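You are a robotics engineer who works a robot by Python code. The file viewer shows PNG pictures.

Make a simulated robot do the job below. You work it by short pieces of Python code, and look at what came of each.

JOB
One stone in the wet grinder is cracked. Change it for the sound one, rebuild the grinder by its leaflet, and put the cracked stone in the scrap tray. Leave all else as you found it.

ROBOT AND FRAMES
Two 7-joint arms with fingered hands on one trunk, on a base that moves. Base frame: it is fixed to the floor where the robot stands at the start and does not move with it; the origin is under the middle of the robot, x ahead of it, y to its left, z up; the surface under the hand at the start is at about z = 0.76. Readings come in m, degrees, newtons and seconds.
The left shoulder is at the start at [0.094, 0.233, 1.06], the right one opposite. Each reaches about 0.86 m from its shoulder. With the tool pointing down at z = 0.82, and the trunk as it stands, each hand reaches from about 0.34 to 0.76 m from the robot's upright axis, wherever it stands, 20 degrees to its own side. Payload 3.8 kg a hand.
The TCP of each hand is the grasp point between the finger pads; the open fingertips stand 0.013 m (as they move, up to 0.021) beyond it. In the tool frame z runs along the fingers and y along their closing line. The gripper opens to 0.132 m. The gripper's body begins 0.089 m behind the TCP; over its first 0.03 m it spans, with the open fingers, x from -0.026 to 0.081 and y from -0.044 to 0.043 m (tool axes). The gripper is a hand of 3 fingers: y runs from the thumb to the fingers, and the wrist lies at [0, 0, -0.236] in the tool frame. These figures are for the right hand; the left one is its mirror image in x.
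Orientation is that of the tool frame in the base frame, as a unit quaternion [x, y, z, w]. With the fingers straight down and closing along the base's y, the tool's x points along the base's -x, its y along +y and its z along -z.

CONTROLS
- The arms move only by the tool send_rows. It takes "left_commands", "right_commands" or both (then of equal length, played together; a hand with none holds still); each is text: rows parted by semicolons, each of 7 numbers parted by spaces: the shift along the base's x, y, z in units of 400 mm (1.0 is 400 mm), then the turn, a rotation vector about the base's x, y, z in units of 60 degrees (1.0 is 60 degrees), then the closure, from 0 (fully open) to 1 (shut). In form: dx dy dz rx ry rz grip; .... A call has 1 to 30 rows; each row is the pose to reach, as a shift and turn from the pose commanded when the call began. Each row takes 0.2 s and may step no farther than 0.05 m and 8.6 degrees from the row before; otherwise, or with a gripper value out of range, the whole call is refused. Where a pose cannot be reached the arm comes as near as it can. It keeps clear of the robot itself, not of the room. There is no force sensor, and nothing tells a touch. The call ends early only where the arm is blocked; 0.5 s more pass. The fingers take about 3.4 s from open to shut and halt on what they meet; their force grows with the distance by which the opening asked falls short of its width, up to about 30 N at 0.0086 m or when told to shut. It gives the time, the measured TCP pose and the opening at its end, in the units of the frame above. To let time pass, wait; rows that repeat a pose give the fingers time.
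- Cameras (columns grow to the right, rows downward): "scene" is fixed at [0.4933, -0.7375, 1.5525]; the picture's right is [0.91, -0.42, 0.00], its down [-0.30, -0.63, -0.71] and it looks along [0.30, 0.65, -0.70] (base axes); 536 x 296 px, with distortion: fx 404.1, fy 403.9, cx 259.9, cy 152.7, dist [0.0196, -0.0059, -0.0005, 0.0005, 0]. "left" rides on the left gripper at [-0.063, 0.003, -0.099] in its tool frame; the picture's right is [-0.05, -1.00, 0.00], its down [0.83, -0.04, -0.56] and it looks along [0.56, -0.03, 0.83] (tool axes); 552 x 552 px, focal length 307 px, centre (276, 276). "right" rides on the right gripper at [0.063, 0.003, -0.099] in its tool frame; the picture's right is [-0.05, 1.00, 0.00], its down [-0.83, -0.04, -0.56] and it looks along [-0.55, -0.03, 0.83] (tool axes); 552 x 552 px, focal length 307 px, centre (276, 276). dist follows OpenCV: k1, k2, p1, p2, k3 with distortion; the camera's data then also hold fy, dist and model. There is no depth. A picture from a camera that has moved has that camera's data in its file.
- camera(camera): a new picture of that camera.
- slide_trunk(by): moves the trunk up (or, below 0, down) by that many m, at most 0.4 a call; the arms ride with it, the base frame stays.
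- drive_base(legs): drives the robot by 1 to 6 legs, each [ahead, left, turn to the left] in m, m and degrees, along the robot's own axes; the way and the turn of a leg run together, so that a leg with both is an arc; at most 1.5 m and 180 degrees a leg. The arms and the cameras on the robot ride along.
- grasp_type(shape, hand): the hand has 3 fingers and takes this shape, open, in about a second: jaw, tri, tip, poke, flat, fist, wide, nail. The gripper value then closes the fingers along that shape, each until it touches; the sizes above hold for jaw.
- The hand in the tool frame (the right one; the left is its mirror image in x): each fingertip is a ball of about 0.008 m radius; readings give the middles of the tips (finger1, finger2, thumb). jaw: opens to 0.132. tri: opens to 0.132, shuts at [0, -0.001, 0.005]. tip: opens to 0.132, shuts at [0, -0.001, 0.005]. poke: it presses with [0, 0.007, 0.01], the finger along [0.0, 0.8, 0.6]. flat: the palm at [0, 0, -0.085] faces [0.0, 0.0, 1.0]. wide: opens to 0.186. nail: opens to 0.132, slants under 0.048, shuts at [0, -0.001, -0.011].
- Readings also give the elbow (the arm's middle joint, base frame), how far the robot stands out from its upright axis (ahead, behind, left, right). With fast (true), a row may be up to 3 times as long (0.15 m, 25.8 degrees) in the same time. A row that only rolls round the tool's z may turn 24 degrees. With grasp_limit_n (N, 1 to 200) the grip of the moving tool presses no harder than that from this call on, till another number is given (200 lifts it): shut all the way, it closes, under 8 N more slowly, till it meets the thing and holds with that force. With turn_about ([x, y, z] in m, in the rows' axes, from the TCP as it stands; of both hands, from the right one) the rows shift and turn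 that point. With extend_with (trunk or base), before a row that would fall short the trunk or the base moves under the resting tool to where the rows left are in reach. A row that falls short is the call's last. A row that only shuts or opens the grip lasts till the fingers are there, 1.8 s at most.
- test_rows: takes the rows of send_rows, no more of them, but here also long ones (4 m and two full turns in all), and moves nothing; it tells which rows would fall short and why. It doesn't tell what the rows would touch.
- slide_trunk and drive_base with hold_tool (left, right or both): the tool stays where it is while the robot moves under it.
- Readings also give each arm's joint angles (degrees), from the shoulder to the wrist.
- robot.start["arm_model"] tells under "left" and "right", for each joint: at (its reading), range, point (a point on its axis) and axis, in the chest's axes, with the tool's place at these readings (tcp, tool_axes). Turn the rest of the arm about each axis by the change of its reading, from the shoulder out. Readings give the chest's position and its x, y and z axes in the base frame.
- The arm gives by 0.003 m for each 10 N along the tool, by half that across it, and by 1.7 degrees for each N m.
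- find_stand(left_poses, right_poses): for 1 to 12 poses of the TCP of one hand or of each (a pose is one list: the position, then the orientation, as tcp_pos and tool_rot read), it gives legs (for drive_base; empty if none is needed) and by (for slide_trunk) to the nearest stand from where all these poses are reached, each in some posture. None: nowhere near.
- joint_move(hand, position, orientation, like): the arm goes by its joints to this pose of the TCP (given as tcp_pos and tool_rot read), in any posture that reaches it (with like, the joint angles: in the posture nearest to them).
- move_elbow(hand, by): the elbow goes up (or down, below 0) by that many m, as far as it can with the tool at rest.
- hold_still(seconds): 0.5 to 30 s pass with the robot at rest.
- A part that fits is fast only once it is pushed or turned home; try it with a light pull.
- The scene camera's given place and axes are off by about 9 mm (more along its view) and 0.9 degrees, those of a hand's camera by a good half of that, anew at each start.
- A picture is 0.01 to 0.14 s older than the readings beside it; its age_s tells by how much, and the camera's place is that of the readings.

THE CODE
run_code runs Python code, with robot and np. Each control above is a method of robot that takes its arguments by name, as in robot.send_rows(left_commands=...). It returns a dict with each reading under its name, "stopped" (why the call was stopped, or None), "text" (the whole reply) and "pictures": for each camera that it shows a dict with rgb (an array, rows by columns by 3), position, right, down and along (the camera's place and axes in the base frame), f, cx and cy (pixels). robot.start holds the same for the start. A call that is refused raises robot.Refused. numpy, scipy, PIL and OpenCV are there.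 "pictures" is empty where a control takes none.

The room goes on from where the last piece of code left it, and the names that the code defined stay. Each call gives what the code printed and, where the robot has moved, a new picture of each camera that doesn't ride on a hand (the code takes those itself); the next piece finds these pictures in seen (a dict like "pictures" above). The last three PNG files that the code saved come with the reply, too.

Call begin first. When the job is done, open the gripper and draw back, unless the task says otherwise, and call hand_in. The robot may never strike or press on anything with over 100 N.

Request:
begin()

```text
The code runs in /workdir/runs/start0.
time: 0.0
left_tcp_pos: [0.553, 0.1304, 1.012]
left_tool_rot: [0.0, 1.0, 0.0, 0.0]
left_gripper_width: 0.1319
left_shape: jaw
left_fingertips: [[-0.0126, 0.0741, 0.0044], [0.0117, 0.0738, 0.0055], [0.0005, -0.0745, 0.0039]]
left_joint angles: [130.0, 56.7, -70.5, 82.1, -74.5, 105.5, -32.5]
left_elbow: [0.3765, 0.3563, 1.1605]
right_tcp_pos: [0.488, -0.3652, 1.0104]
right_tool_rot: [-0.001, 1.0, 0.0, 0.0]
right_gripper_width: 0.1319
right_shape: jaw
right_fingertips: [[0.012, 0.0744, 0.0049], [-0.0118, 0.0733, 0.0049], [-0.0001, -0.0756, 0.004]]
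right_joint angles: [139.3, 1.4, 89.9, 97.0, 73.3, 107.7, 17.2]
right_elbow: [0.3768, -0.1046, 1.1494]
trunk travel left (down, up): [-0.35, 0.132]
robot x, y, heading: [0.0009, -0.0037, -0.1]
stands out: [0.64, 0.28, 0.425, 0.45]
chest position: [0.046, -0.0002, 1.0492]
chest axes: [[0.8737, -0.0001, -0.4864], [0.0001, 1.0, 0.0], [0.4864, 0.0, 0.8737]]
at 0 s; pictures: scene
```

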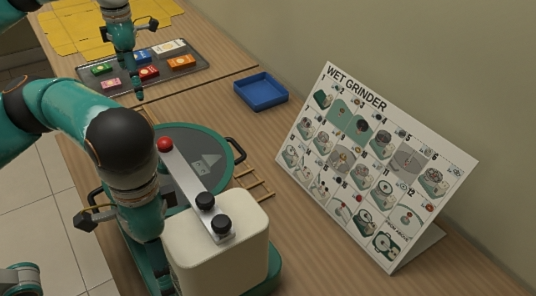

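```python
from PIL import Image
import cv2, json
def save(p,name,scale=1):
    im=Image.fromarray(np.asarray(p['rgb']).astype(np.uint8))
    if scale!=1: im=im.resize((int(im.width*scale),int(im.height*scale)),Image.LANCZOS)
    im.save(name)
print(robot.start.keys())
print(robot.start['arm_model'])
for c in ['left','right','scene']:
    r=robot.camera(camera=c)
    p=r['pictures'][c]
    print({k:v for k,v in p.items() if k!='rgb'})
    save(p,c+'.png',2 if c!='scene' else 3)
print(r['text'])
```

```text
dict_keys(['stopped', 'text', 'time', 'left_tcp_pos', 'left_tool_rot', 'left_gripper_width', 'left_shape', 'left_fingertips', 'left_joint angles', 'left_elbow', 'right_tcp_pos', 'right_tool_rot', 'right_gripper_width', 'right_shape', 'right_fingertips', 'right_joint angles', 'right_elbow', 'trunk travel left (down, up)', 'robot x, y, heading', 'stands out', 'chest position', 'chest axes', 'pictures', 'arm_model'])
{'left': {'at': [130.0, 56.74, -70.48, 82.12, -74.5, 105.46, -32.49], 'range': [[-66.0, 170.0], [-23.0, 147.0], [-147.0, 147.0], [2.0, 144.0], [-164.0, 164.0], [-115.0, 115.0], [-172.0, 172.0]], 'point': [[0.0196, 0.1739, -0.0002], [0.0352, 0.233, 0.0318], [0.0923, 0.2776, 0.0959], [0.2328, 0.3557, 0.257], [0.2799, 0.2955, 0.321], [0.3453, 0.1311, 0.4193], [0.3721, 0.1311, 0.3712]], 'axis': [[0.0001, -0.9553, -0.2955], [-0.6432, -0.2264, 0.7315], [-0.5903, -0.4619, -0.662], [0.7692, -0.0731, -0.6349], [-0.3235, 0.8123, -0.4854], [0.7367, 0.5381, 0.4096], [-0.4862, 0.0005, 0.8739]], 'slides': [False, False, False, False, False, False, False], 'tcp': [0.4602, 0.131, 0.2127], 'tool_axes': [[-0.8739, -0.0011, -0.4862], [-0.0007, 1.0, -0.0009], [0.4862, -0.0005, -0.8739]]}, 'right': {'at': [139.32, 1.38, 89.86, 97.02, 73.33, 107.72, 17.16], 'range': [[-66.0, 170.0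], [-23.0, 147.0], [-147.0, 147.0], [2.0, 144.0], [-164.0, 164.0], [-115.0, 115.0], [-172.0, 172.0]], 'point': [[0.0196, -0.1739, -0.0002], [0.0329, -0.2323, 0.0341], [0.0935, -0.1863, 0.0937], [0.2402, -0.1043, 0.2472], [0.2685, -0.18, 0.3056], [0.2882, -0.364, 0.3874], [0.315, -0.3641, 0.3394]], 'axis': [[-0.0001, -0.9553, 0.2955], [0.7587, -0.1926, -0.6224], [0.6269, 0.476, 0.6169], [0.7591, -0.1947, -0.6212], [0.0976, -0.9094, 0.4043], [0.8343, 0.2962, 0.465], [0.4872, -0.0014, -0.8733]], 'slides': [False, False, False, False, False, False, False], 'tcp': [0.4034, -0.3644, 0.181], 'tool_axes': [[-0.8733, -0.0012, -0.4872], [-0.0004, 1.0, -0.0018], [0.4872, -0.0014, -0.8733]]}}
{'position': array([0.6169, 0.1344, 1.1102]), 'right': array([ 5.290e-02, -9.986e-01, -4.000e-04]), 'down': array([-0.8306, -0.0442,  0.5551]), 'along': array([-0.5544, -0.0289, -0.8317]), 'f': 307.1, 'cx': 276.0, 'cy': 276.0, 'age_s': 0.027}
{'position': array([ 0.4254, -0.3617,  1.1092]), 'right': array([5.080e-02, 9.987e-01, 5.000e-04]), 'down': array([ 0.8297, -0.0425,  0.5565]), 'along': array([ 0.5559, -0.0279, -0.8308]), 'f': 307.1, 'cx': 276.0, 'cy': 276.0, 'age_s': 0.048}
{'position': array([ 0.4933, -0.7375,  1.5525]), 'right': array([ 0.9066, -0.4219,  0.    ]), 'down': array([-0.2955, -0.6349, -0.7138]), 'along': array([ 0.3012,  0.6472, -0.7003]), 'f': 404.1, 'cx': 259.9, 'cy': 152.7, 'fy': 403.9, 'dist': array([ 0.0196, -0.0059, -0.0005,  0.0005,  0.    ]), 'model': 'radial', 'age_s': 0.051}
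taken
at 0 s; pictures: left.png, right.png, scene.png
```

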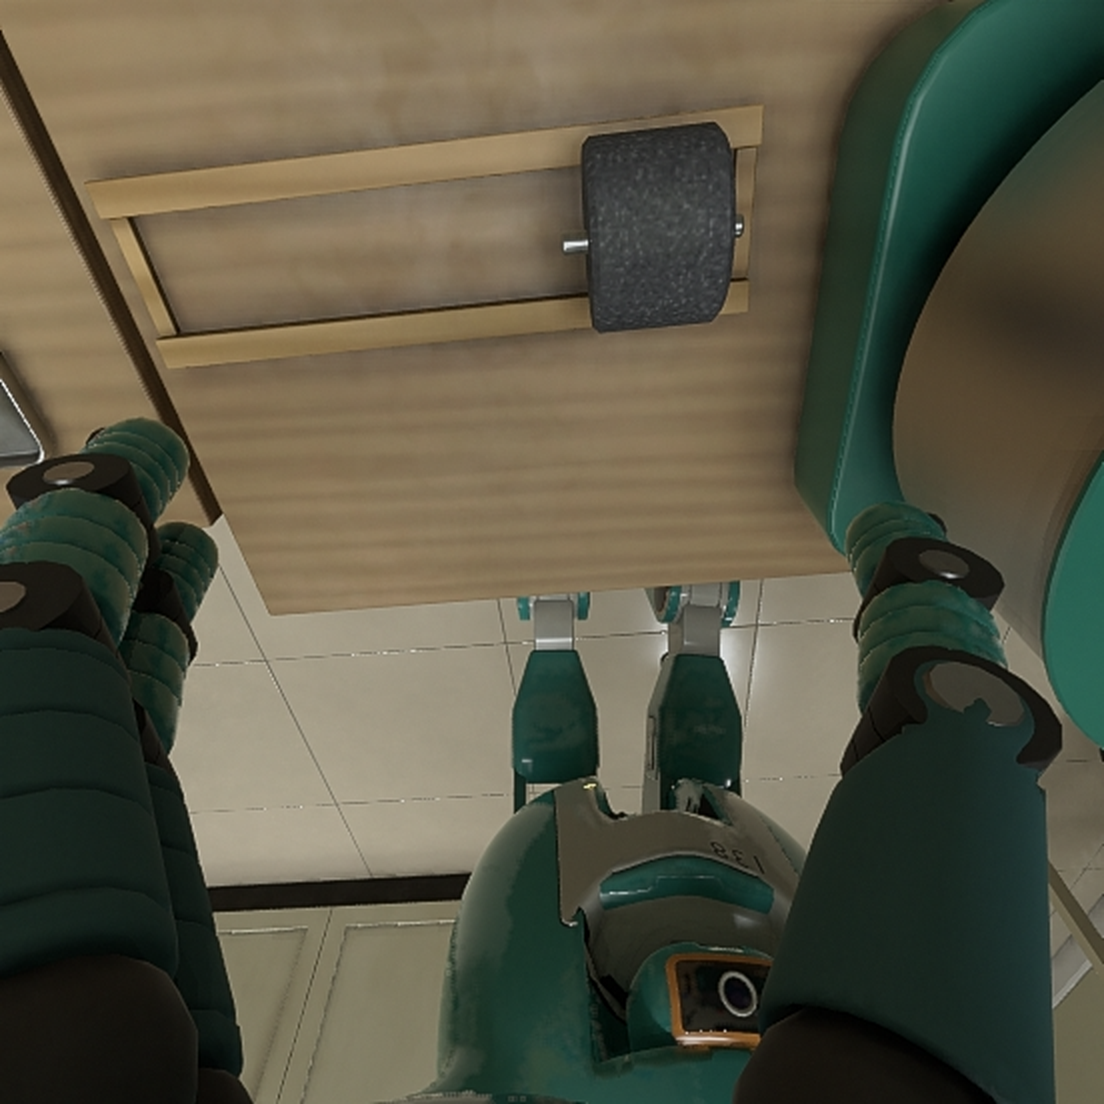

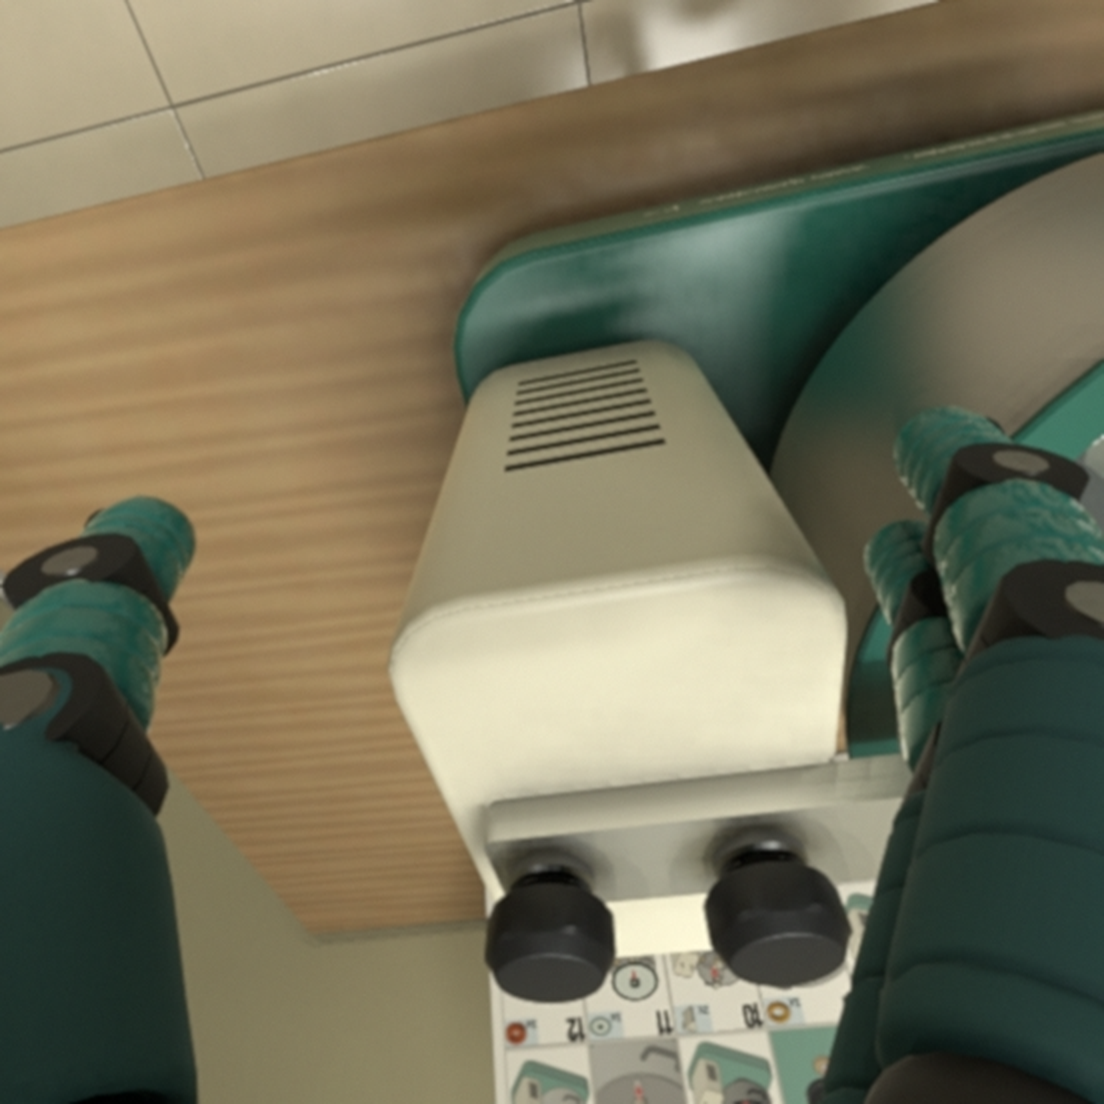

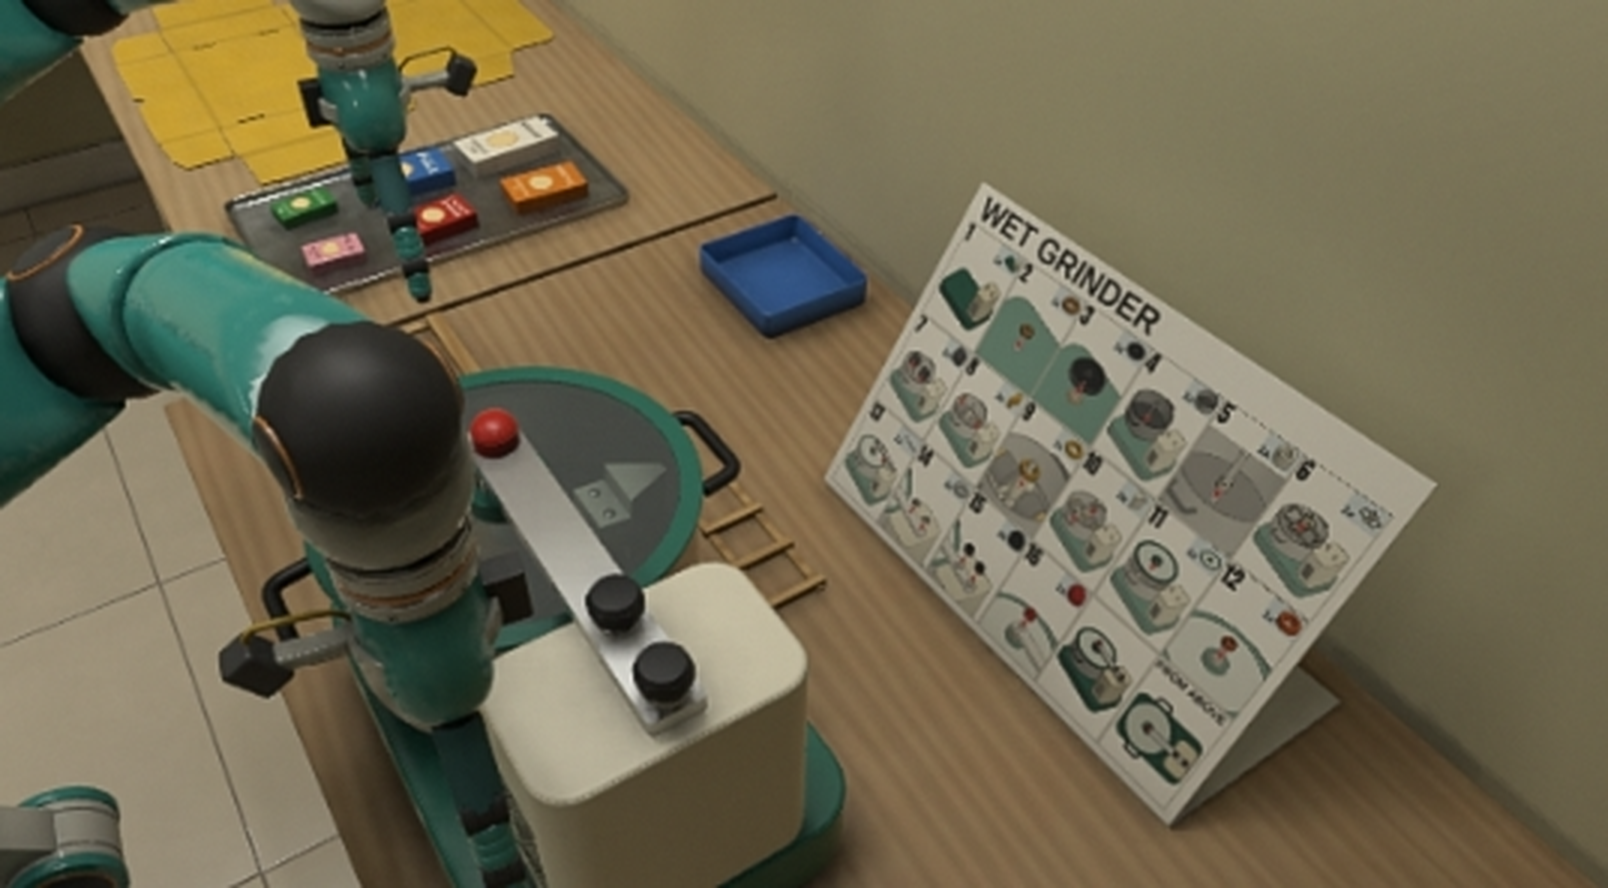

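```python
from scipy.spatial.transform import Rotation as Rot, Slerp
np.set_printoptions(precision=4,suppress=True,linewidth=160)
PICS={}
def cam(c,name=None,scale=2,show=True):
    r=robot.camera(camera=c); p=r['pictures'][c]
    name=name or c
    PICS[name]=p
    if show: save(p,name+'.png',scale)
    return p
def ray(p,u,v):
    if 'dist' in p and p['dist'] is not None:
        K=np.array([[p['f'],0,p['cx']],[0,p['fy'],p['cy']],[0,0,1]])
        x,y=cv2.undistortPoints(np.array([[[u,v]]],float),K,np.array(p['dist']))[0,0]
    else:
        x=(u-p['cx'])/p['f']; y=(v-p['cy'])/p['f']
    d=np.array(p['along'])+x*np.array(p['right'])+y*np.array(p['down'])
    return np.array(p['position']),d/np.linalg.norm(d)
def onz(p,u,v,z):
    o,d=ray(p,u,v); return o+d*(z-o[2])/d[2]
def proj(p,X):
    d=np.array(X)-p['position']
    z=d@p['along']; x=d@p['right']/z; y=d@p['down']/z
    if 'dist' in p:
        k1,k2,p1,p2,k3=p['dist']; r2=x*x+y*y; s=1+k1*r2+k2*r2*r2
        x,y=x*s+2*p1*x*y+p2*(r2+2*x*x), y*s+p1*(r2+2*y*y)+2*p2*x*y
    return np.array([p['cx']+p['f']*x,p['cy']+p.get('fy',p['f'])*y])
def tri(obs):
    A=np.zeros((3,3));b=np.zeros(3)
    for p,u,v in obs:
        o,d=ray(p,u,v); M=np.eye(3)-np.outer(d,d); A+=M; b+=M@o
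    X=np.linalg.solve(A,b)
    return X,[np.round(proj(p,X)-[u,v],1).tolist() for p,u,v in obs]
S=cam('scene',show=False);L=cam('left',show=False);R=cam('right',show=False)
print('knob1',tri([(S,664/3,664/3),(R,552/2,975/2)]))
print('knob2',tri([(S,615/3,596/3),(R,783/2,958/2)]))
for n,(u,v) in dict(lf_bl=(826,482),lf_br=(1172,827),tray1=(771,337),tray2=(866,302),rack=(825,580),edge=(340,880),wall=(777,197),wall2=(1600,880)).items():
    print(n,onz(S,u/3,v/3,0.76))
print('stone',onz(L,655/2,228/2,0.80))
for u,v in [(87,182),(763,105),(748,312),(168,368),(272,614),(845,572)]: print(onz(L,u/2,v/2,0.76))
```

```text
knob1 (array([ 0.5971, -0.3724,  1.0393]), [[-0.1, -1.7], [-4.0, -4.0]])
knob2 (array([ 0.5887, -0.318 ,  1.0396]), [[-0.6, -2.1], [-7.3, -5.2]])
lf_bl [ 0.8594 -0.0513  0.76  ]
lf_br [ 0.9287 -0.4622  0.76  ]
tray1 [0.9018 0.1617 0.76  ]
tray2 [1.0192 0.1729 0.76  ]
rack [ 0.8067 -0.1549  0.76  ]
edge [ 0.3854 -0.2531  0.76  ]
wall [1.0192 0.4002 0.76  ]
wall2 [ 1.1685 -0.6158  0.76  ]
stone [0.5873 0.0867 0.8   ]
[0.5886 0.3608 0.76  ]
[0.6362 0.0381 0.76  ]
[0.5458 0.0241 0.76  ]
[0.498 0.348 0.76 ]
[0.3178 0.3249 0.76  ]
[ 0.3776 -0.0836  0.76  ]
at 0 s; pictures: none, as the robot has not moved
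```

```python
ST=dict(robot.start)
CMD={}
GR={'left':0.0,'right':0.0}
def upd(r):
    global ST
    for k,v in r.items():
        if k not in('pictures',): ST[k]=v
    if r.get('stopped'): print('STOPPED:',r['stopped'])
    return r
def meas(h): return np.array(ST[h+'_tcp_pos'],float),Rot.from_quat(ST[h+'_tool_rot'])
def sync(h=None):
    for k in ([h] if h else ['left','right']): CMD[k]=meas(k)
sync()
def show(h):
    p,R=meas(h); M=R.as_matrix()
    print(h,'pos',p,'x',np.round(M[:,0],3),'y',np.round(M[:,1],3),'z',np.round(M[:,2],3),'w',ST[h+'_gripper_width'],'q',ST[h+'_joint angles'],'elb',ST[h+'_elbow'])
r=upd(robot.slide_trunk(by=0.13)); print(r['text']); sync()
cam('left','l1');cam('right','r1')
```

```text
time: 2.2
left_tcp_pos: [0.5557, 0.1295, 1.1395]
left_tool_rot: [0.0, 1.0, -0.002, -0.001]
left_gripper_width: 0.1319
left_shape: jaw
left_fingertips: [[-0.0126, 0.0741, 0.0044], [0.0117, 0.0738, 0.0055], [0.0005, -0.0745, 0.0039]]
left_joint angles: [106.9, 41.7, -66.9, 61.1, -81.8, 106.3, -45.4]
left_elbow: [0.3304, 0.3068, 1.2884]
right_tcp_pos: [0.4909, -0.3638, 1.1384]
right_tool_rot: [-0.001, 1.0, -0.001, -0.001]
right_gripper_width: 0.1319
right_shape: jaw
right_fingertips: [[0.012, 0.0744, 0.0049], [-0.0118, 0.0733, 0.0049], [-0.0001, -0.0756, 0.004]]
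right_joint angles: [111.7, 0.6, 87.9, 81.3, 85.4, 113.1, 28.6]
right_elbow: [0.3309, -0.1389, 1.2545]
trunk travel left (down, up): [-0.48, 0.002]
robot x, y, heading: [0.001, -0.0037, -0.1]
stands out: [0.643, 0.28, 0.381, 0.45]
chest position: [-0.0145, -0.0005, 1.1822]
chest axes: [[0.9906, -0.0001, -0.137], [0.0001, 1.0, -0.0001], [0.137, 0.0, 0.9906]]
at 2 s; pictures: scene, l1.png, r1.png
```

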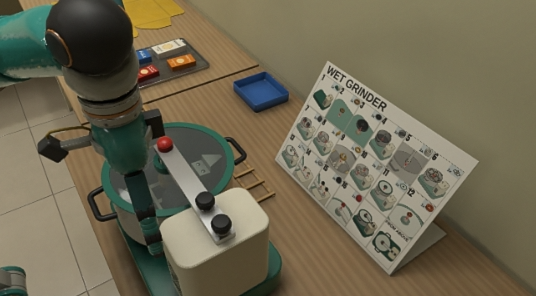

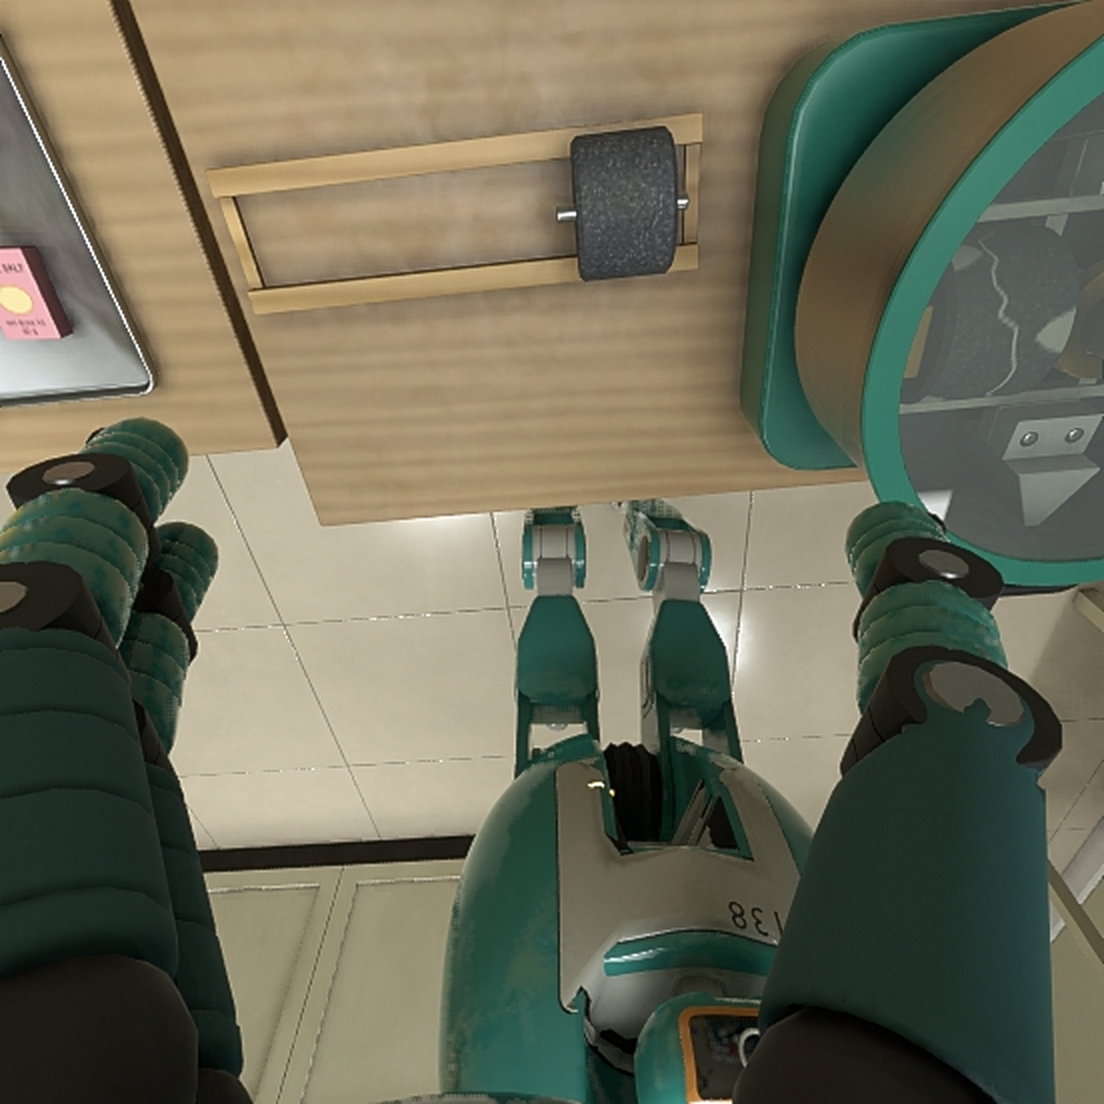

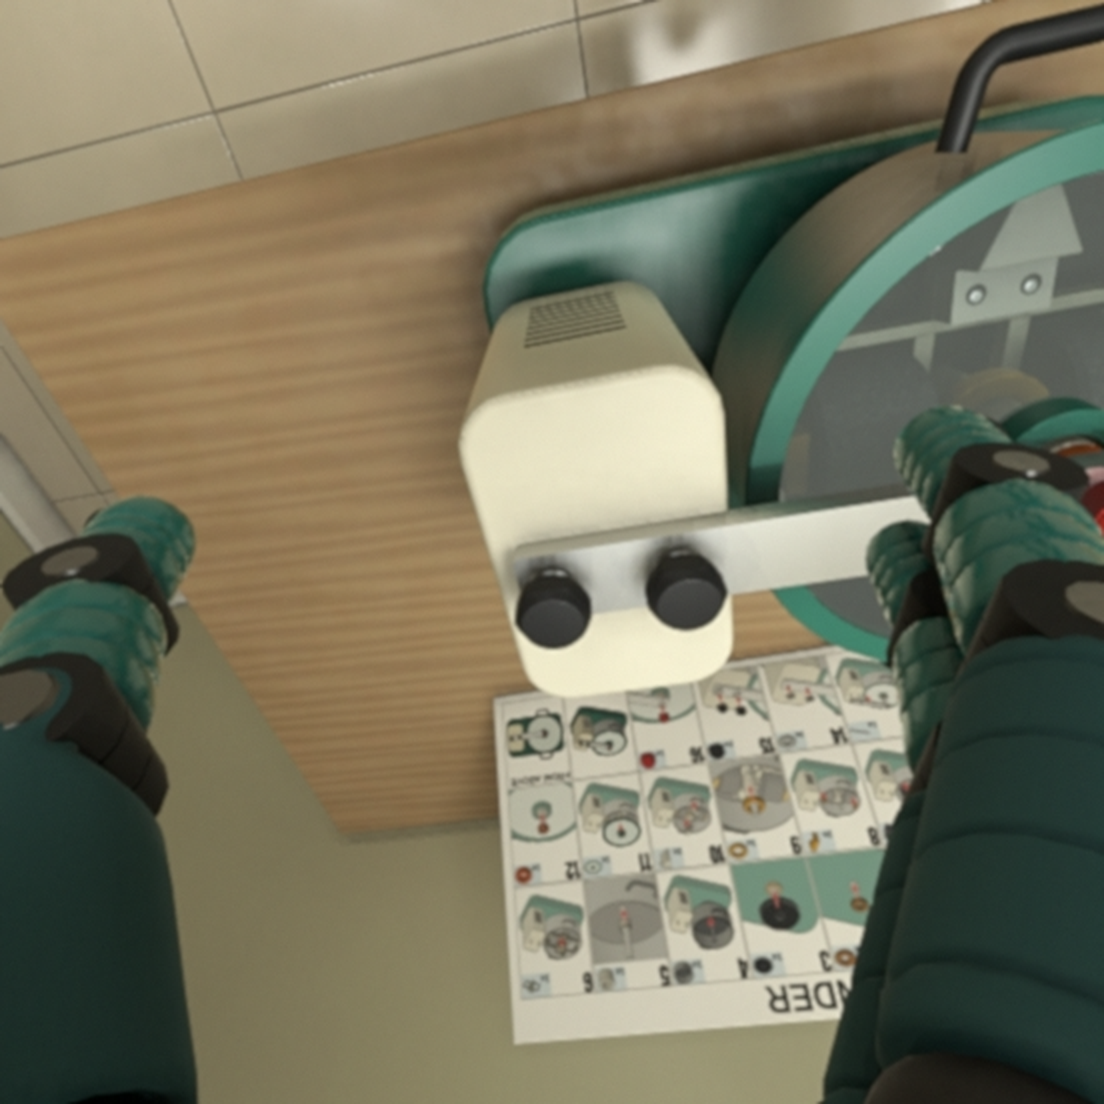

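```python
S=cam('scene',show=False); r1=PICS['r1']
print(tri([(S,1437/3,485/3),(r1,515/2,1043/2)]))
print(tri([(S,1172/3,827/3),(r1,495/2,698/2)]))
print(tri([(PICS['left'],87/2,182/2),(PICS['l1'],208/2,170/2)]))
def plan(h,pos,R,step=0.04,astep=7.5,start=None):
    p0,R0=start or CMD[h]
    pos=np.array(pos,float)
    rv=(R*R0.inv()).as_rotvec()
    n=int(max(1,np.ceil(np.linalg.norm(pos-p0)/step),np.ceil(np.degrees(np.linalg.norm(rv))/astep)))
    return [(p0+(pos-p0)*i/n,Rot.from_rotvec(rv*i/n)*R0) for i in range(1,n+1)]
def rowtxt(h,poses,grips,start=None):
    p0,R0=start or CMD[h]; out=[]
    for (p,R),g in zip(poses,grips):
        d=(p-p0)/0.4; rv=np.degrees((R*R0.inv()).as_rotvec())/60
        out.append(' '.join('%.5f'%x for x in [*d,*rv,g]))
    return '; '.join(out)
def run(h,poses,grips=None,**kw):
    if grips is None: grips=[GR[h]]*len(poses)
    i=0;r=None
    while i<len(poses):
        # keep each call's total turn under 170 deg
        j=i
        while j<len(poses) and j-i<30 and np.degrees((poses[j][1]*CMD[h][1].inv()).magnitude())<170: j+=1
        r=upd(robot.send_rows(**{h+'_commands':rowtxt(h,poses[i:j],grips[i:j])},**kw))
        CMD[h]=poses[j-1]; GR[h]=grips[j-1]
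        p,R=meas(h); e=np.linalg.norm(p-CMD[h][0]); ea=np.degrees((R*CMD[h][1].inv()).magnitude())
        if r.get('stopped') or e>0.012 or ea>5:
            print('!! off by',p-CMD[h][0],ea,r['text'][:400]); sync(h); return False
        i=j
    return True
def go(h,pos=None,R=None,step=0.04,astep=7.5,grip=None,quiet=False,**kw):
    pos=CMD[h][0] if pos is None else pos; R=CMD[h][1] if R is None else R
    ps=plan(h,pos,R,step,astep)
    ok=run(h,ps,[GR[h] if grip is None else grip]*len(ps),**kw)
    if not quiet: show(h)
    return ok
def test(h,pos,R,start=None):
    ps=plan(h,pos,R,0.1,20)
    r=robot.test_rows(**{h+'_commands':rowtxt(h,ps,[GR[h]]*len(ps))}); return r['text']
def Rdown(yaw):  # yaw: direction of the tool's x axis in the base frame, deg
    return Rot.from_euler('z',yaw,degrees=True)*Rot.from_quat([1,0,0,0])
CAMP={'left':np.array([-0.063,0.003,-0.099]),'right':np.array([0.063,0.003,-0.099])}
CAMR={}
for h,p in (('left',PICS['l1']),('right',r1)):
    pos,R=meas(h); CAMR[h]=R.inv().as_matrix()@np.array([p['right'],p['down'],p['along']]).T
    CAMP[h]=R.inv().apply(p['position']-pos)
    print(h,CAMP[h],CAMR[h])
def lookpose(h,cpos,target,down):
    a=np.array(target,float)-cpos; a/=np.linalg.norm(a)
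    d=np.array(down,float); d-=a*(a@d); d/=np.linalg.norm(d); rr=np.cross(d,a)
    R=Rot.from_matrix(np.array([rr,d,a]).T@CAMR[h].T)
    return np.array(cpos)-R.apply(CAMP[h]),R
```

```text
(array([ 1.0796, -0.4307,  1.0223]), [[-0.1, -3.4], [-2.3, -3.3]])
(array([ 0.9383, -0.4551,  0.7513]), [[0.6, -2.5], [-1.4, -1.9]])
(array([0.5904, 0.3532, 0.7719]), [[-0.5, -1.0], [0.3, 0.8]])
left [-0.0631  0.0035 -0.0991] [[-0.052   0.8302  0.555 ]
 [-0.9986 -0.0444 -0.0271]
 [ 0.0023 -0.5557  0.8314]]
right [ 0.0624  0.0034 -0.098 ] [[-0.0526 -0.8309 -0.5539]
 [ 0.9986 -0.043  -0.0304]
 [ 0.0015 -0.5548  0.832 ]]
at 2 s; pictures: none, as the robot has not moved
```

```python
S0=robot.start['pictures']['scene']
print(tri([(S0,28,272),(PICS['left'],700/2,595/2)]))
LC=np.array([0.973,-0.238,0.89]); LW=np.array([-0.166,0.986,0]); LU=np.array([0.145,0.027,0.262]);LU/=np.linalg.norm(LU); LN=np.cross(LU,LW); print(LN)
for h,c,t,dn in [('left',LC+LN*0.2+LW*0.1+LU*0.05,LC+LW*0.1,LW),('left',LC+LN*0.2-LW*0.1+LU*0.08,LC-LW*0.1,LW),('right',LC+LN*0.2-LW*0.1+LU*0.08,LC-LW*0.1,-LW)]:
    p,R=lookpose(h,c,t,dn); print(h,c,p,R.as_matrix()[:,2],'wrist',p+R.apply([0,0,-0.236]))
    print(robot.find_stand(**{h+'_poses':[list(p)+list(R.as_quat())]})['text'])
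```

```text
(array([ 0.2078, -0.0328,  0.6131]), [[12.1, 2.1], [-4.7, 12.4]])
[-0.8592 -0.1447  0.4904]
left [ 0.8087 -0.1638  1.0317] [ 0.893  -0.1525  0.9506] [ 0.6858 -0.4498 -0.5722] wrist [ 0.7312 -0.0463  1.0856]
legs: [[0.225, -0.225, 0.0]]
by: 0.0
left [ 0.8563 -0.3583  1.0578] [ 0.9291 -0.349   0.966 ] [ 0.6039 -0.4645 -0.6478] wrist [ 0.7866 -0.2394  1.1188]
legs: [[0.3, -0.3, 0.0]]
by: 0.0
right [ 0.8563 -0.3583  1.0578] [ 0.9278 -0.3443  0.9673] [ 0.4249  0.6315 -0.6486] wrist [ 0.8276 -0.4933  1.1204]
legs: [[0.225, -0.075, 0.0], [0.0, 0.0, 15.0]]
by: -0.1
at 2 s; pictures: scene
```

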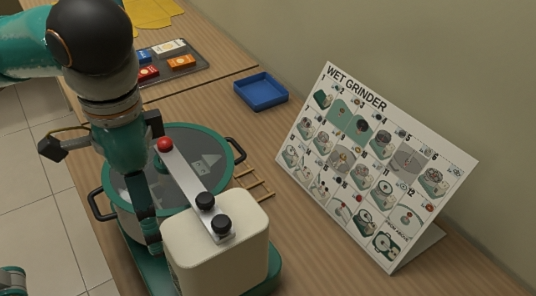

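```python
p,R=lookpose('left',np.array([0.22,0.55,1.12]),[0.25,0.0,0.3],[-1,-0.5,0])
print(p,R.as_matrix(),p+R.apply([0,0,-0.236]))
print(test('left',p,R))
p,R=np.array([0.2,0.55,1.05]),Rdown(180+80)
print(test('left',p,R))
```

```text
[0.2261 0.4851 1.0222] [[-0.7702 -0.3399  0.5396]
 [-0.545   0.7902 -0.2801]
 [-0.3312 -0.5099 -0.7939]] [0.0987 0.5512 1.2095]
left hand would fall short: row 5 (row 5: joint 2 at its end (1 is at the shoulder); short by 0.053 m and 5.0 degrees; another posture of the arm reaches the last pose; with extend_with the robot looks for a place from which the rows are in reach)
left fingertips at the last pose, as now bent (base frame): [[0.21, 0.55, 0.986], [0.191, 0.537, 0.978], [0.251, 0.426, 1.059]]
every row is in reach
left fingertips at the last pose, as now bent (base frame): [[0.126, 0.576, 1.047], [0.122, 0.552, 1.047], [0.271, 0.538, 1.047]]
at 2 s; pictures: scene
```

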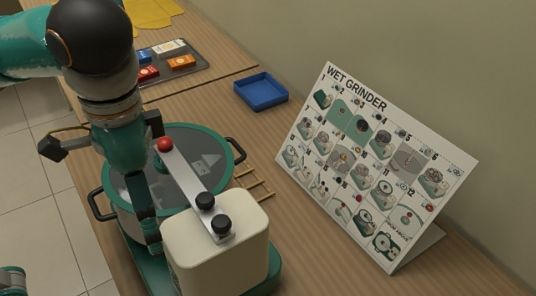

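```python
go('left',[0.4,0.45,1.14],Rdown(220))
go('left',[0.2,0.55,1.08],Rdown(268))
cam('left','l2')
```

```text
left pos [0.3974 0.4504 1.1407] x [-0.767 -0.641 -0.   ] y [-0.641  0.767  0.   ] z [ 0.  0. -1.] w 0.1319 q [93.4, 97.2, -66.2, 94.6, -72.2, 104.4, -28.3] elb [0.1209, 0.5281, 1.2935]
left pos [0.1971 0.5511 1.0819] x [-0.037 -0.999  0.001] y [-0.999  0.037  0.004] z [-0.004 -0.001 -1.   ] w 0.1319 q [86.0, 137.9, -79.9, 116.3, -67.7, 88.9, -4.3] elb [-0.0985, 0.5158, 1.3143]
at 7 s; pictures: scene, l2.png
```

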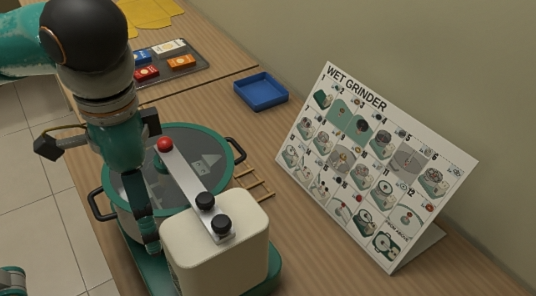

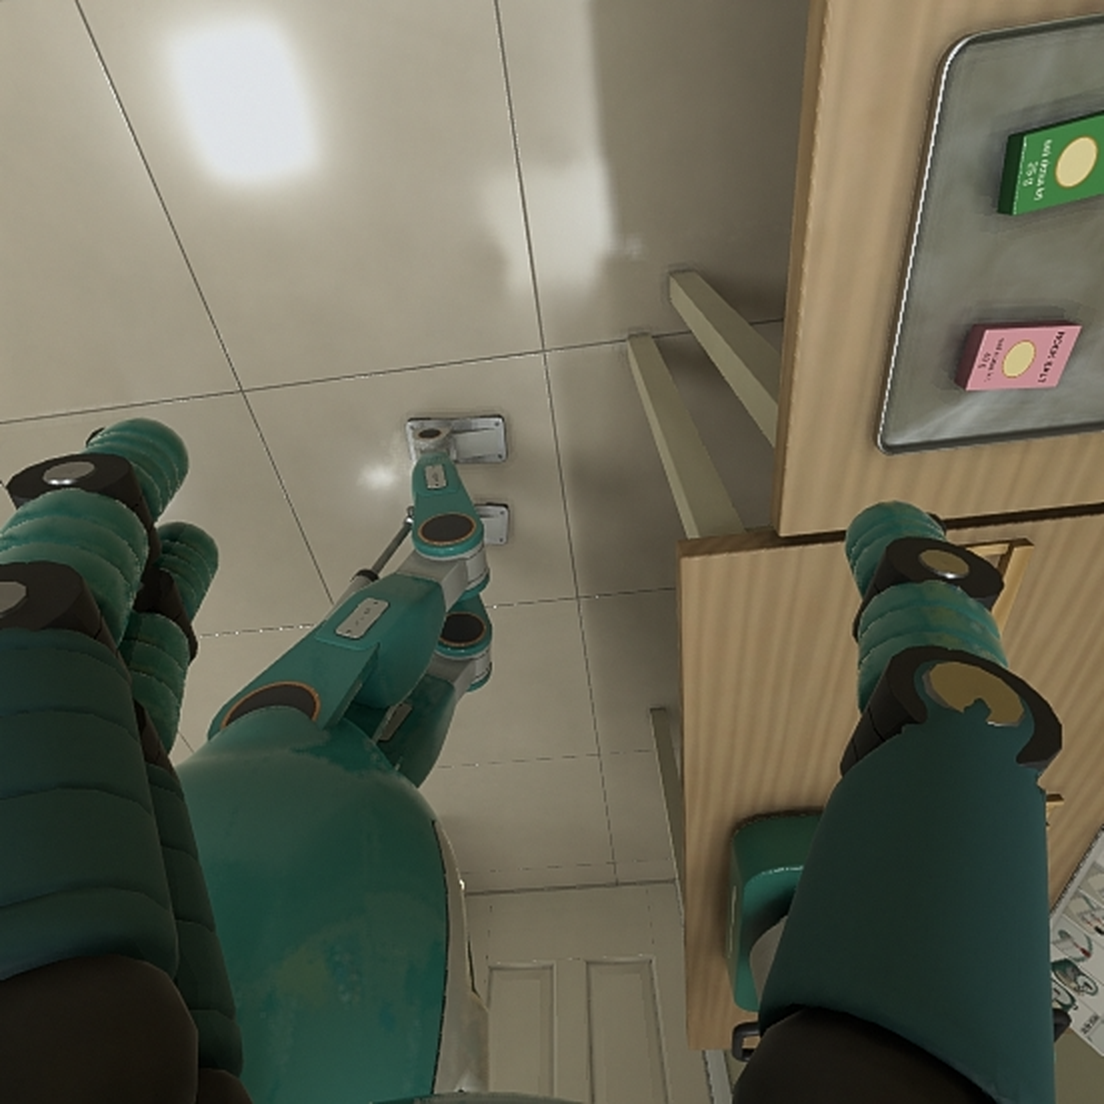

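```python
l2=PICS['l2']
def ony(p,u,v,y):
    o,d=ray(p,u,v); return o+d*(y-o[1])/d[1]
print('toe',onz(l2,508/2,440/2,0.02),'knee',ony(l2,483/2,560/2,0.09),'chest',ony(l2,470/2,920/2,0.03),'leg',onz(l2,630/2,335/2,0),onz(l2,655/2,710/2,0))
print('edge',onz(l2,680/2,558/2,0.76),onz(l2,690/2,1045/2,0.76))
show('right'); print(ST['chest position'],ST['chest axes'],ST['robot x, y, heading'])
AM=robot.start['arm_model']
def fk_chest(h,q):
    m=AM[h]; T=np.eye(4); pts=[]
    for i in range(7):
        a=np.array(m['axis'][i]); a=a/np.linalg.norm(a); p=np.array(m['point'][i])
        pts.append(T[:3,:3]@p+T[:3,3])
        Rm=Rot.from_rotvec(a*np.radians(q[i]-m['at'][i])).as_matrix()
        Ti=np.eye(4); Ti[:3,:3]=Rm; Ti[:3,3]=p-Rm@p; T=T@Ti
    return T[:3,:3]@np.array(m['tcp'])+T[:3,3],T[:3,:3]@np.array(m['tool_axes']).T,np.array(pts)
def chest(): return np.array(ST['chest position']),np.array(ST['chest axes']).T
def fk(h,q,ch=None):
    c,C=ch or chest(); p,M,pts=fk_chest(h,q); return c+C@p,C@M,c+pts@C.T
for h in ('left','right'): print(fk(h,ST[h+'_joint angles'])[0],ST[h+'_tcp_pos'])
from scipy.optimize import least_squares
def ik(h,pos,R,q0=None,ch=None,margin=3):
    q0=np.array(ST[h+'_joint angles'] if q0 is None else q0,float); rg=np.array(AM[h]['range'])
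    lo,hi=rg[:,0]+margin,rg[:,1]-margin
    def f(q):
        p,M,_=fk(h,q,ch); return np.r_[(p-pos)*1000,np.degrees((Rot.from_matrix(M)*R.inv()).as_rotvec())*3,(q-q0)*0.01]
    s=least_squares(f,np.clip(q0,lo+.01,hi-.01),bounds=(lo,hi)); return np.round(s.x,1),np.linalg.norm(s.fun[:6])
print(fk('left',ST['left_joint angles'])[2])
```

```text
toe [0.1131 0.1124 0.02  ] knee [0.0999 0.09   0.4169] chest [0.1323 0.03   0.9021] leg [0.3438 0.3182 0.    ] [ 0.5032 -0.6932  0.    ]
edge [0.3058 0.3313 0.76  ] [ 0.4617 -0.7007  0.76  ]
right pos [ 0.488  -0.3647  1.1406] x [-1.    -0.    -0.004] y [ 0.     1.    -0.004] z [ 0.004 -0.004 -1.   ] w 0.1319 q [111.3, 0.5, 88.1, 81.1, 85.5, 112.9, 28.9] elb [0.3278, -0.1401, 1.2547]
[-0.0163, -0.0012, 1.1826] [[0.992, -0.0001, -0.1261], [0.0001, 1.0, 0.0], [0.1261, 0.0, 0.992]] [0.0009, -0.0037, -0.1]
[0.1965 0.5502 1.0813] [0.1971, 0.5511, 1.0819]
[ 0.4878 -0.3657  1.1408] [0.488, -0.3647, 1.1406]
[[ 0.0031  0.1727  1.1799]
 [ 0.0256  0.2361  1.1954]
 [-0.0197  0.3145  1.2293]
 [-0.0995  0.5107  1.3125]
 [-0.0053  0.542   1.3218]
 [ 0.1969  0.5501  1.3177]
 [ 0.1968  0.5502  1.2626]]
at 7 s; pictures: none, as the robot has not moved
```

```python
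go('left',[0.4,0.35,1.17],Rdown(280))
TH=np.radians(8.6); EX=np.array([np.cos(TH),np.sin(TH),0]); EY=np.array([-np.sin(TH),np.cos(TH),0]); EZ=np.array([0,0,1.])
def T(a,b,z): return a*EX+b*EY+z*EZ
def toT(p): return np.array([p@EX,p@EY,p[2]])
def stand(a,b,head=8.6,**kw):
    x,y,h=ST['robot x, y, heading']; t=T(a,b,0); legs=[]
    if abs(head-h)>0.7: legs.append([0,0,head-h]); h=head
    c,s=np.cos(np.radians(h)),np.sin(np.radians(h)); d=t[:2]-[x,y]
    legs.append([c*d[0]+s*d[1],-s*d[0]+c*d[1],0])
    r=upd(robot.drive_base(legs=[[float(v) for v in l] for l in legs],**kw)); sync()
    x,y,h=ST['robot x, y, heading']; print('stand',toT(np.array([x,y,0])),h)
    return r
stand(0.05,-0.40)
r=stand(0.14,-0.40); print(r['text'])
cam('left','l3');cam('right','r3')
```

```text
left pos [0.3981 0.35   1.1716] x [ 0.175 -0.985 -0.   ] y [-0.985 -0.175  0.006] z [-0.006 -0.    -1.   ] w 0.1319 q [98.8, 88.0, -61.6, 100.5, -68.4, 109.2, 50.0] elb [0.17, 0.5088, 1.2986]
stand [ 0.051  -0.3964  0.    ] 9.2
stand [ 0.1403 -0.3984  0.    ] 9.0
time: 15.9
left_tcp_pos: [0.5369, 0.0371, 1.1715]
left_tool_rot: [0.814, -0.581, -0.002, 0.0]
left_gripper_width: 0.1319
left_shape: jaw
left_fingertips: [[-0.0126, 0.0741, 0.0044], [0.0117, 0.0738, 0.0055], [0.0005, -0.0745, 0.0039]]
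left_joint angles: [98.8, 88.1, -61.6, 100.5, -68.4, 109.1, 49.9]
left_elbow: [0.2869, 0.1559, 1.3022]
right_tcp_pos: [0.7344, -0.658, 1.1432]
right_tool_rot: [-0.078, 0.997, -0.001, 0.003]
right_gripper_width: 0.1319
right_shape: jaw
right_fingertips: [[0.012, 0.0744, 0.0049], [-0.0118, 0.0733, 0.0049], [-0.0001, -0.0756, 0.004]]
right_joint angles: [111.4, 0.6, 87.4, 81.3, 85.8, 113.4, 28.6]
right_elbow: [0.5472, -0.4597, 1.2567]
trunk travel left (down, up): [-0.479, 0.002]
robot x, y, heading: [0.1983, -0.3729, 9.0]
stands out: [0.536, 0.28, 0.579, 0.45]
chest position: [0.1823, -0.3745, 1.1814]
chest axes: [[0.9794, 0.1536, -0.131], [-0.155, 0.9879, 0.0], [0.1294, 0.0203, 0.9914]]
at 16 s; pictures: scene, l3.png, r3.png
```

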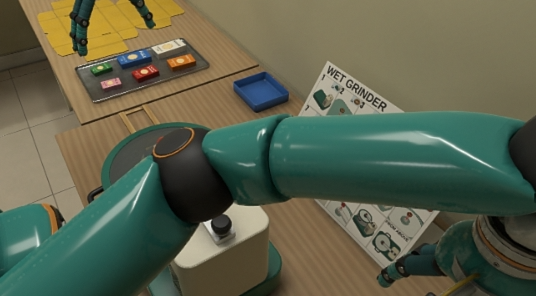

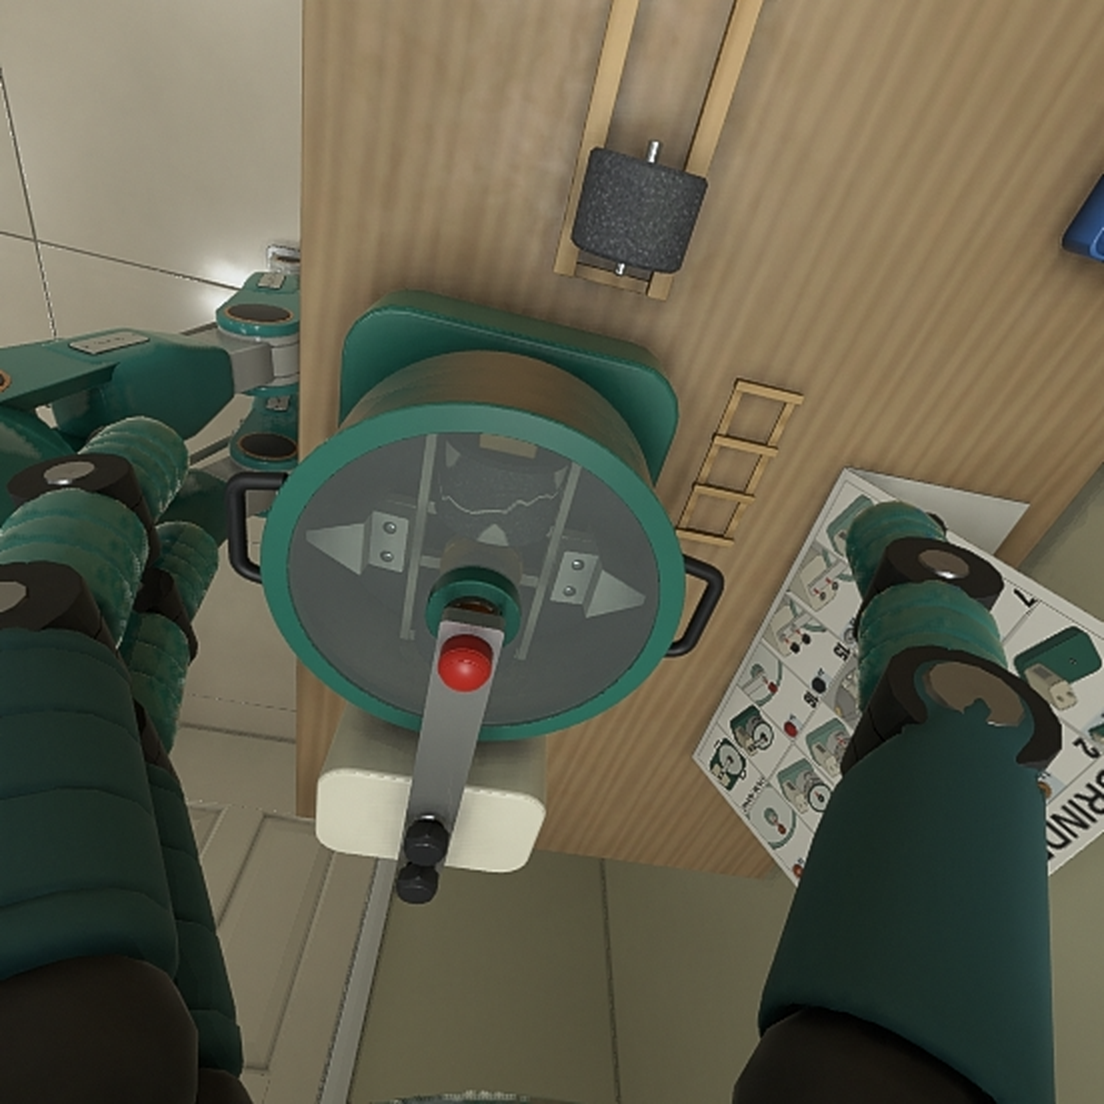

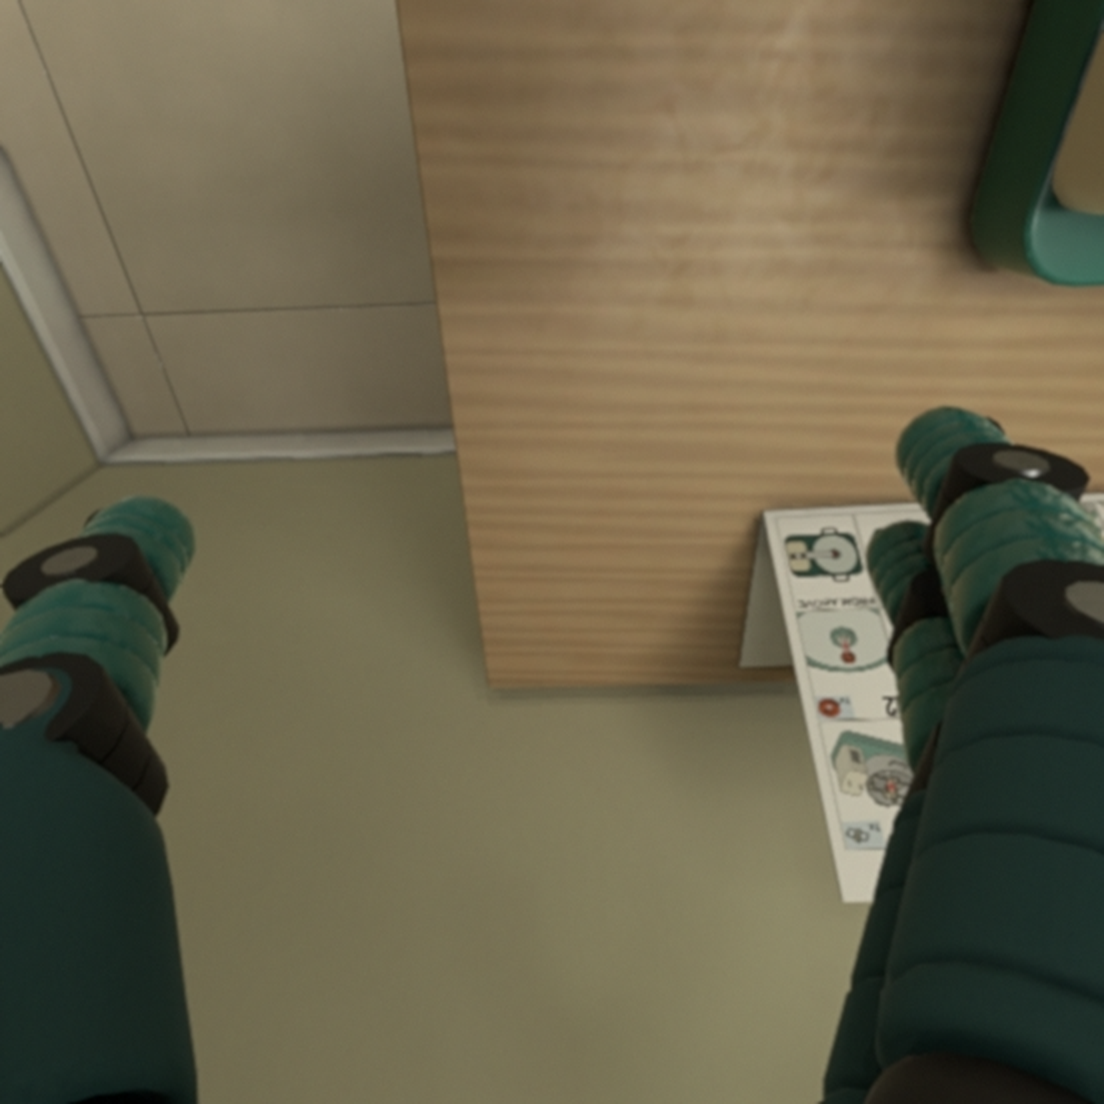

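```python
print(toT(onz(PICS['r3'],50,230,0)),toT(onz(PICS['r3'],245,344,0.76)))
go('right',T(0.33,-0.88,1.05),Rdown(150))
def rp(w,u,d=0.17,tilt=0.05,side=0.0):
    t=LC+LW*w+LU*u
    return lookpose('left',t+LN*d+LU*tilt+LW*side,t,-LU*-1*0.7+LW*0.7)
for w,u in [(0.11,0.05),(0.11,-0.06),(0,0),(-0.11,0.05),(-0.11,-0.06)]:
    p,R=rp(w,u); q,e=ik('left',p,R); pts=fk('left',q)[2]
    print(toT(p),toT(R.as_matrix()[:,2]),q,round(e,1),'elb',toT(pts[3]),'wr',toT(pts[5]),'gap',(p-LC)@LN)
```

```text
[ 1.1151 -1.7895  0.    ] [ 1.0708 -0.8505  0.76  ]
right pos [ 0.4595 -0.8193  1.0483] x [-0.866  0.5   -0.001] y [0.5   0.866 0.002] z [ 0.002  0.001 -1.   ] w 0.1319 q [113.2, 16.8, 97.9, 131.9, 72.8, 87.6, 3.5] elb [0.5669, -0.5413, 1.2887]
[ 0.9061 -0.2721  0.9749] [ 0.3103 -0.3978 -0.8634] [ 95.2  21.8 -87.2  10.9 -53.8  58.3 126.8] 27.4 elb [ 0.4897 -0.1718  1.1837] wr [ 0.7884 -0.1816  1.1704] gap 0.057786874239399565
[ 0.8522 -0.274   0.879 ] [ 0.3103 -0.3978 -0.8634] [ 85.9  19.7 -68.4  12.  -72.   59.6 124.6] 0.2 elb [ 0.4845 -0.1676  1.1368] wr [ 0.7785 -0.18    1.0835] gap 0.057786874239399634
[ 0.8834 -0.3829  0.9313] [ 0.3103 -0.3978 -0.8634] [ 94.2  11.4 -87.1  10.9 -58.4  52.4 135.7] 23.5 elb [ 0.4816 -0.2257  1.1613] wr [ 0.7727 -0.2854  1.1276] gap 0.057786874239399745
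[ 0.9098 -0.4921  0.9749] [ 0.3103 -0.3978 -0.8634] [ 99.2   3.8 -90.4  10.9 -60.1  43.7 146.6] 58.5 elb [ 0.4694 -0.2731  1.1755] wr [ 0.7494 -0.3761  1.1533] gap 0.057786874239399565
[ 0.8558 -0.4939  0.879 ] [ 0.3103 -0.3978 -0.8634] [ 92.1   0.4 -89.   10.9 -63.8  42.8 146. ] 32.8 elb [ 0.461  -0.2786  1.1328] wr [ 0.7332 -0.3873  1.0735] gap 0.05778687423939955
at 18 s; pictures: scene
```

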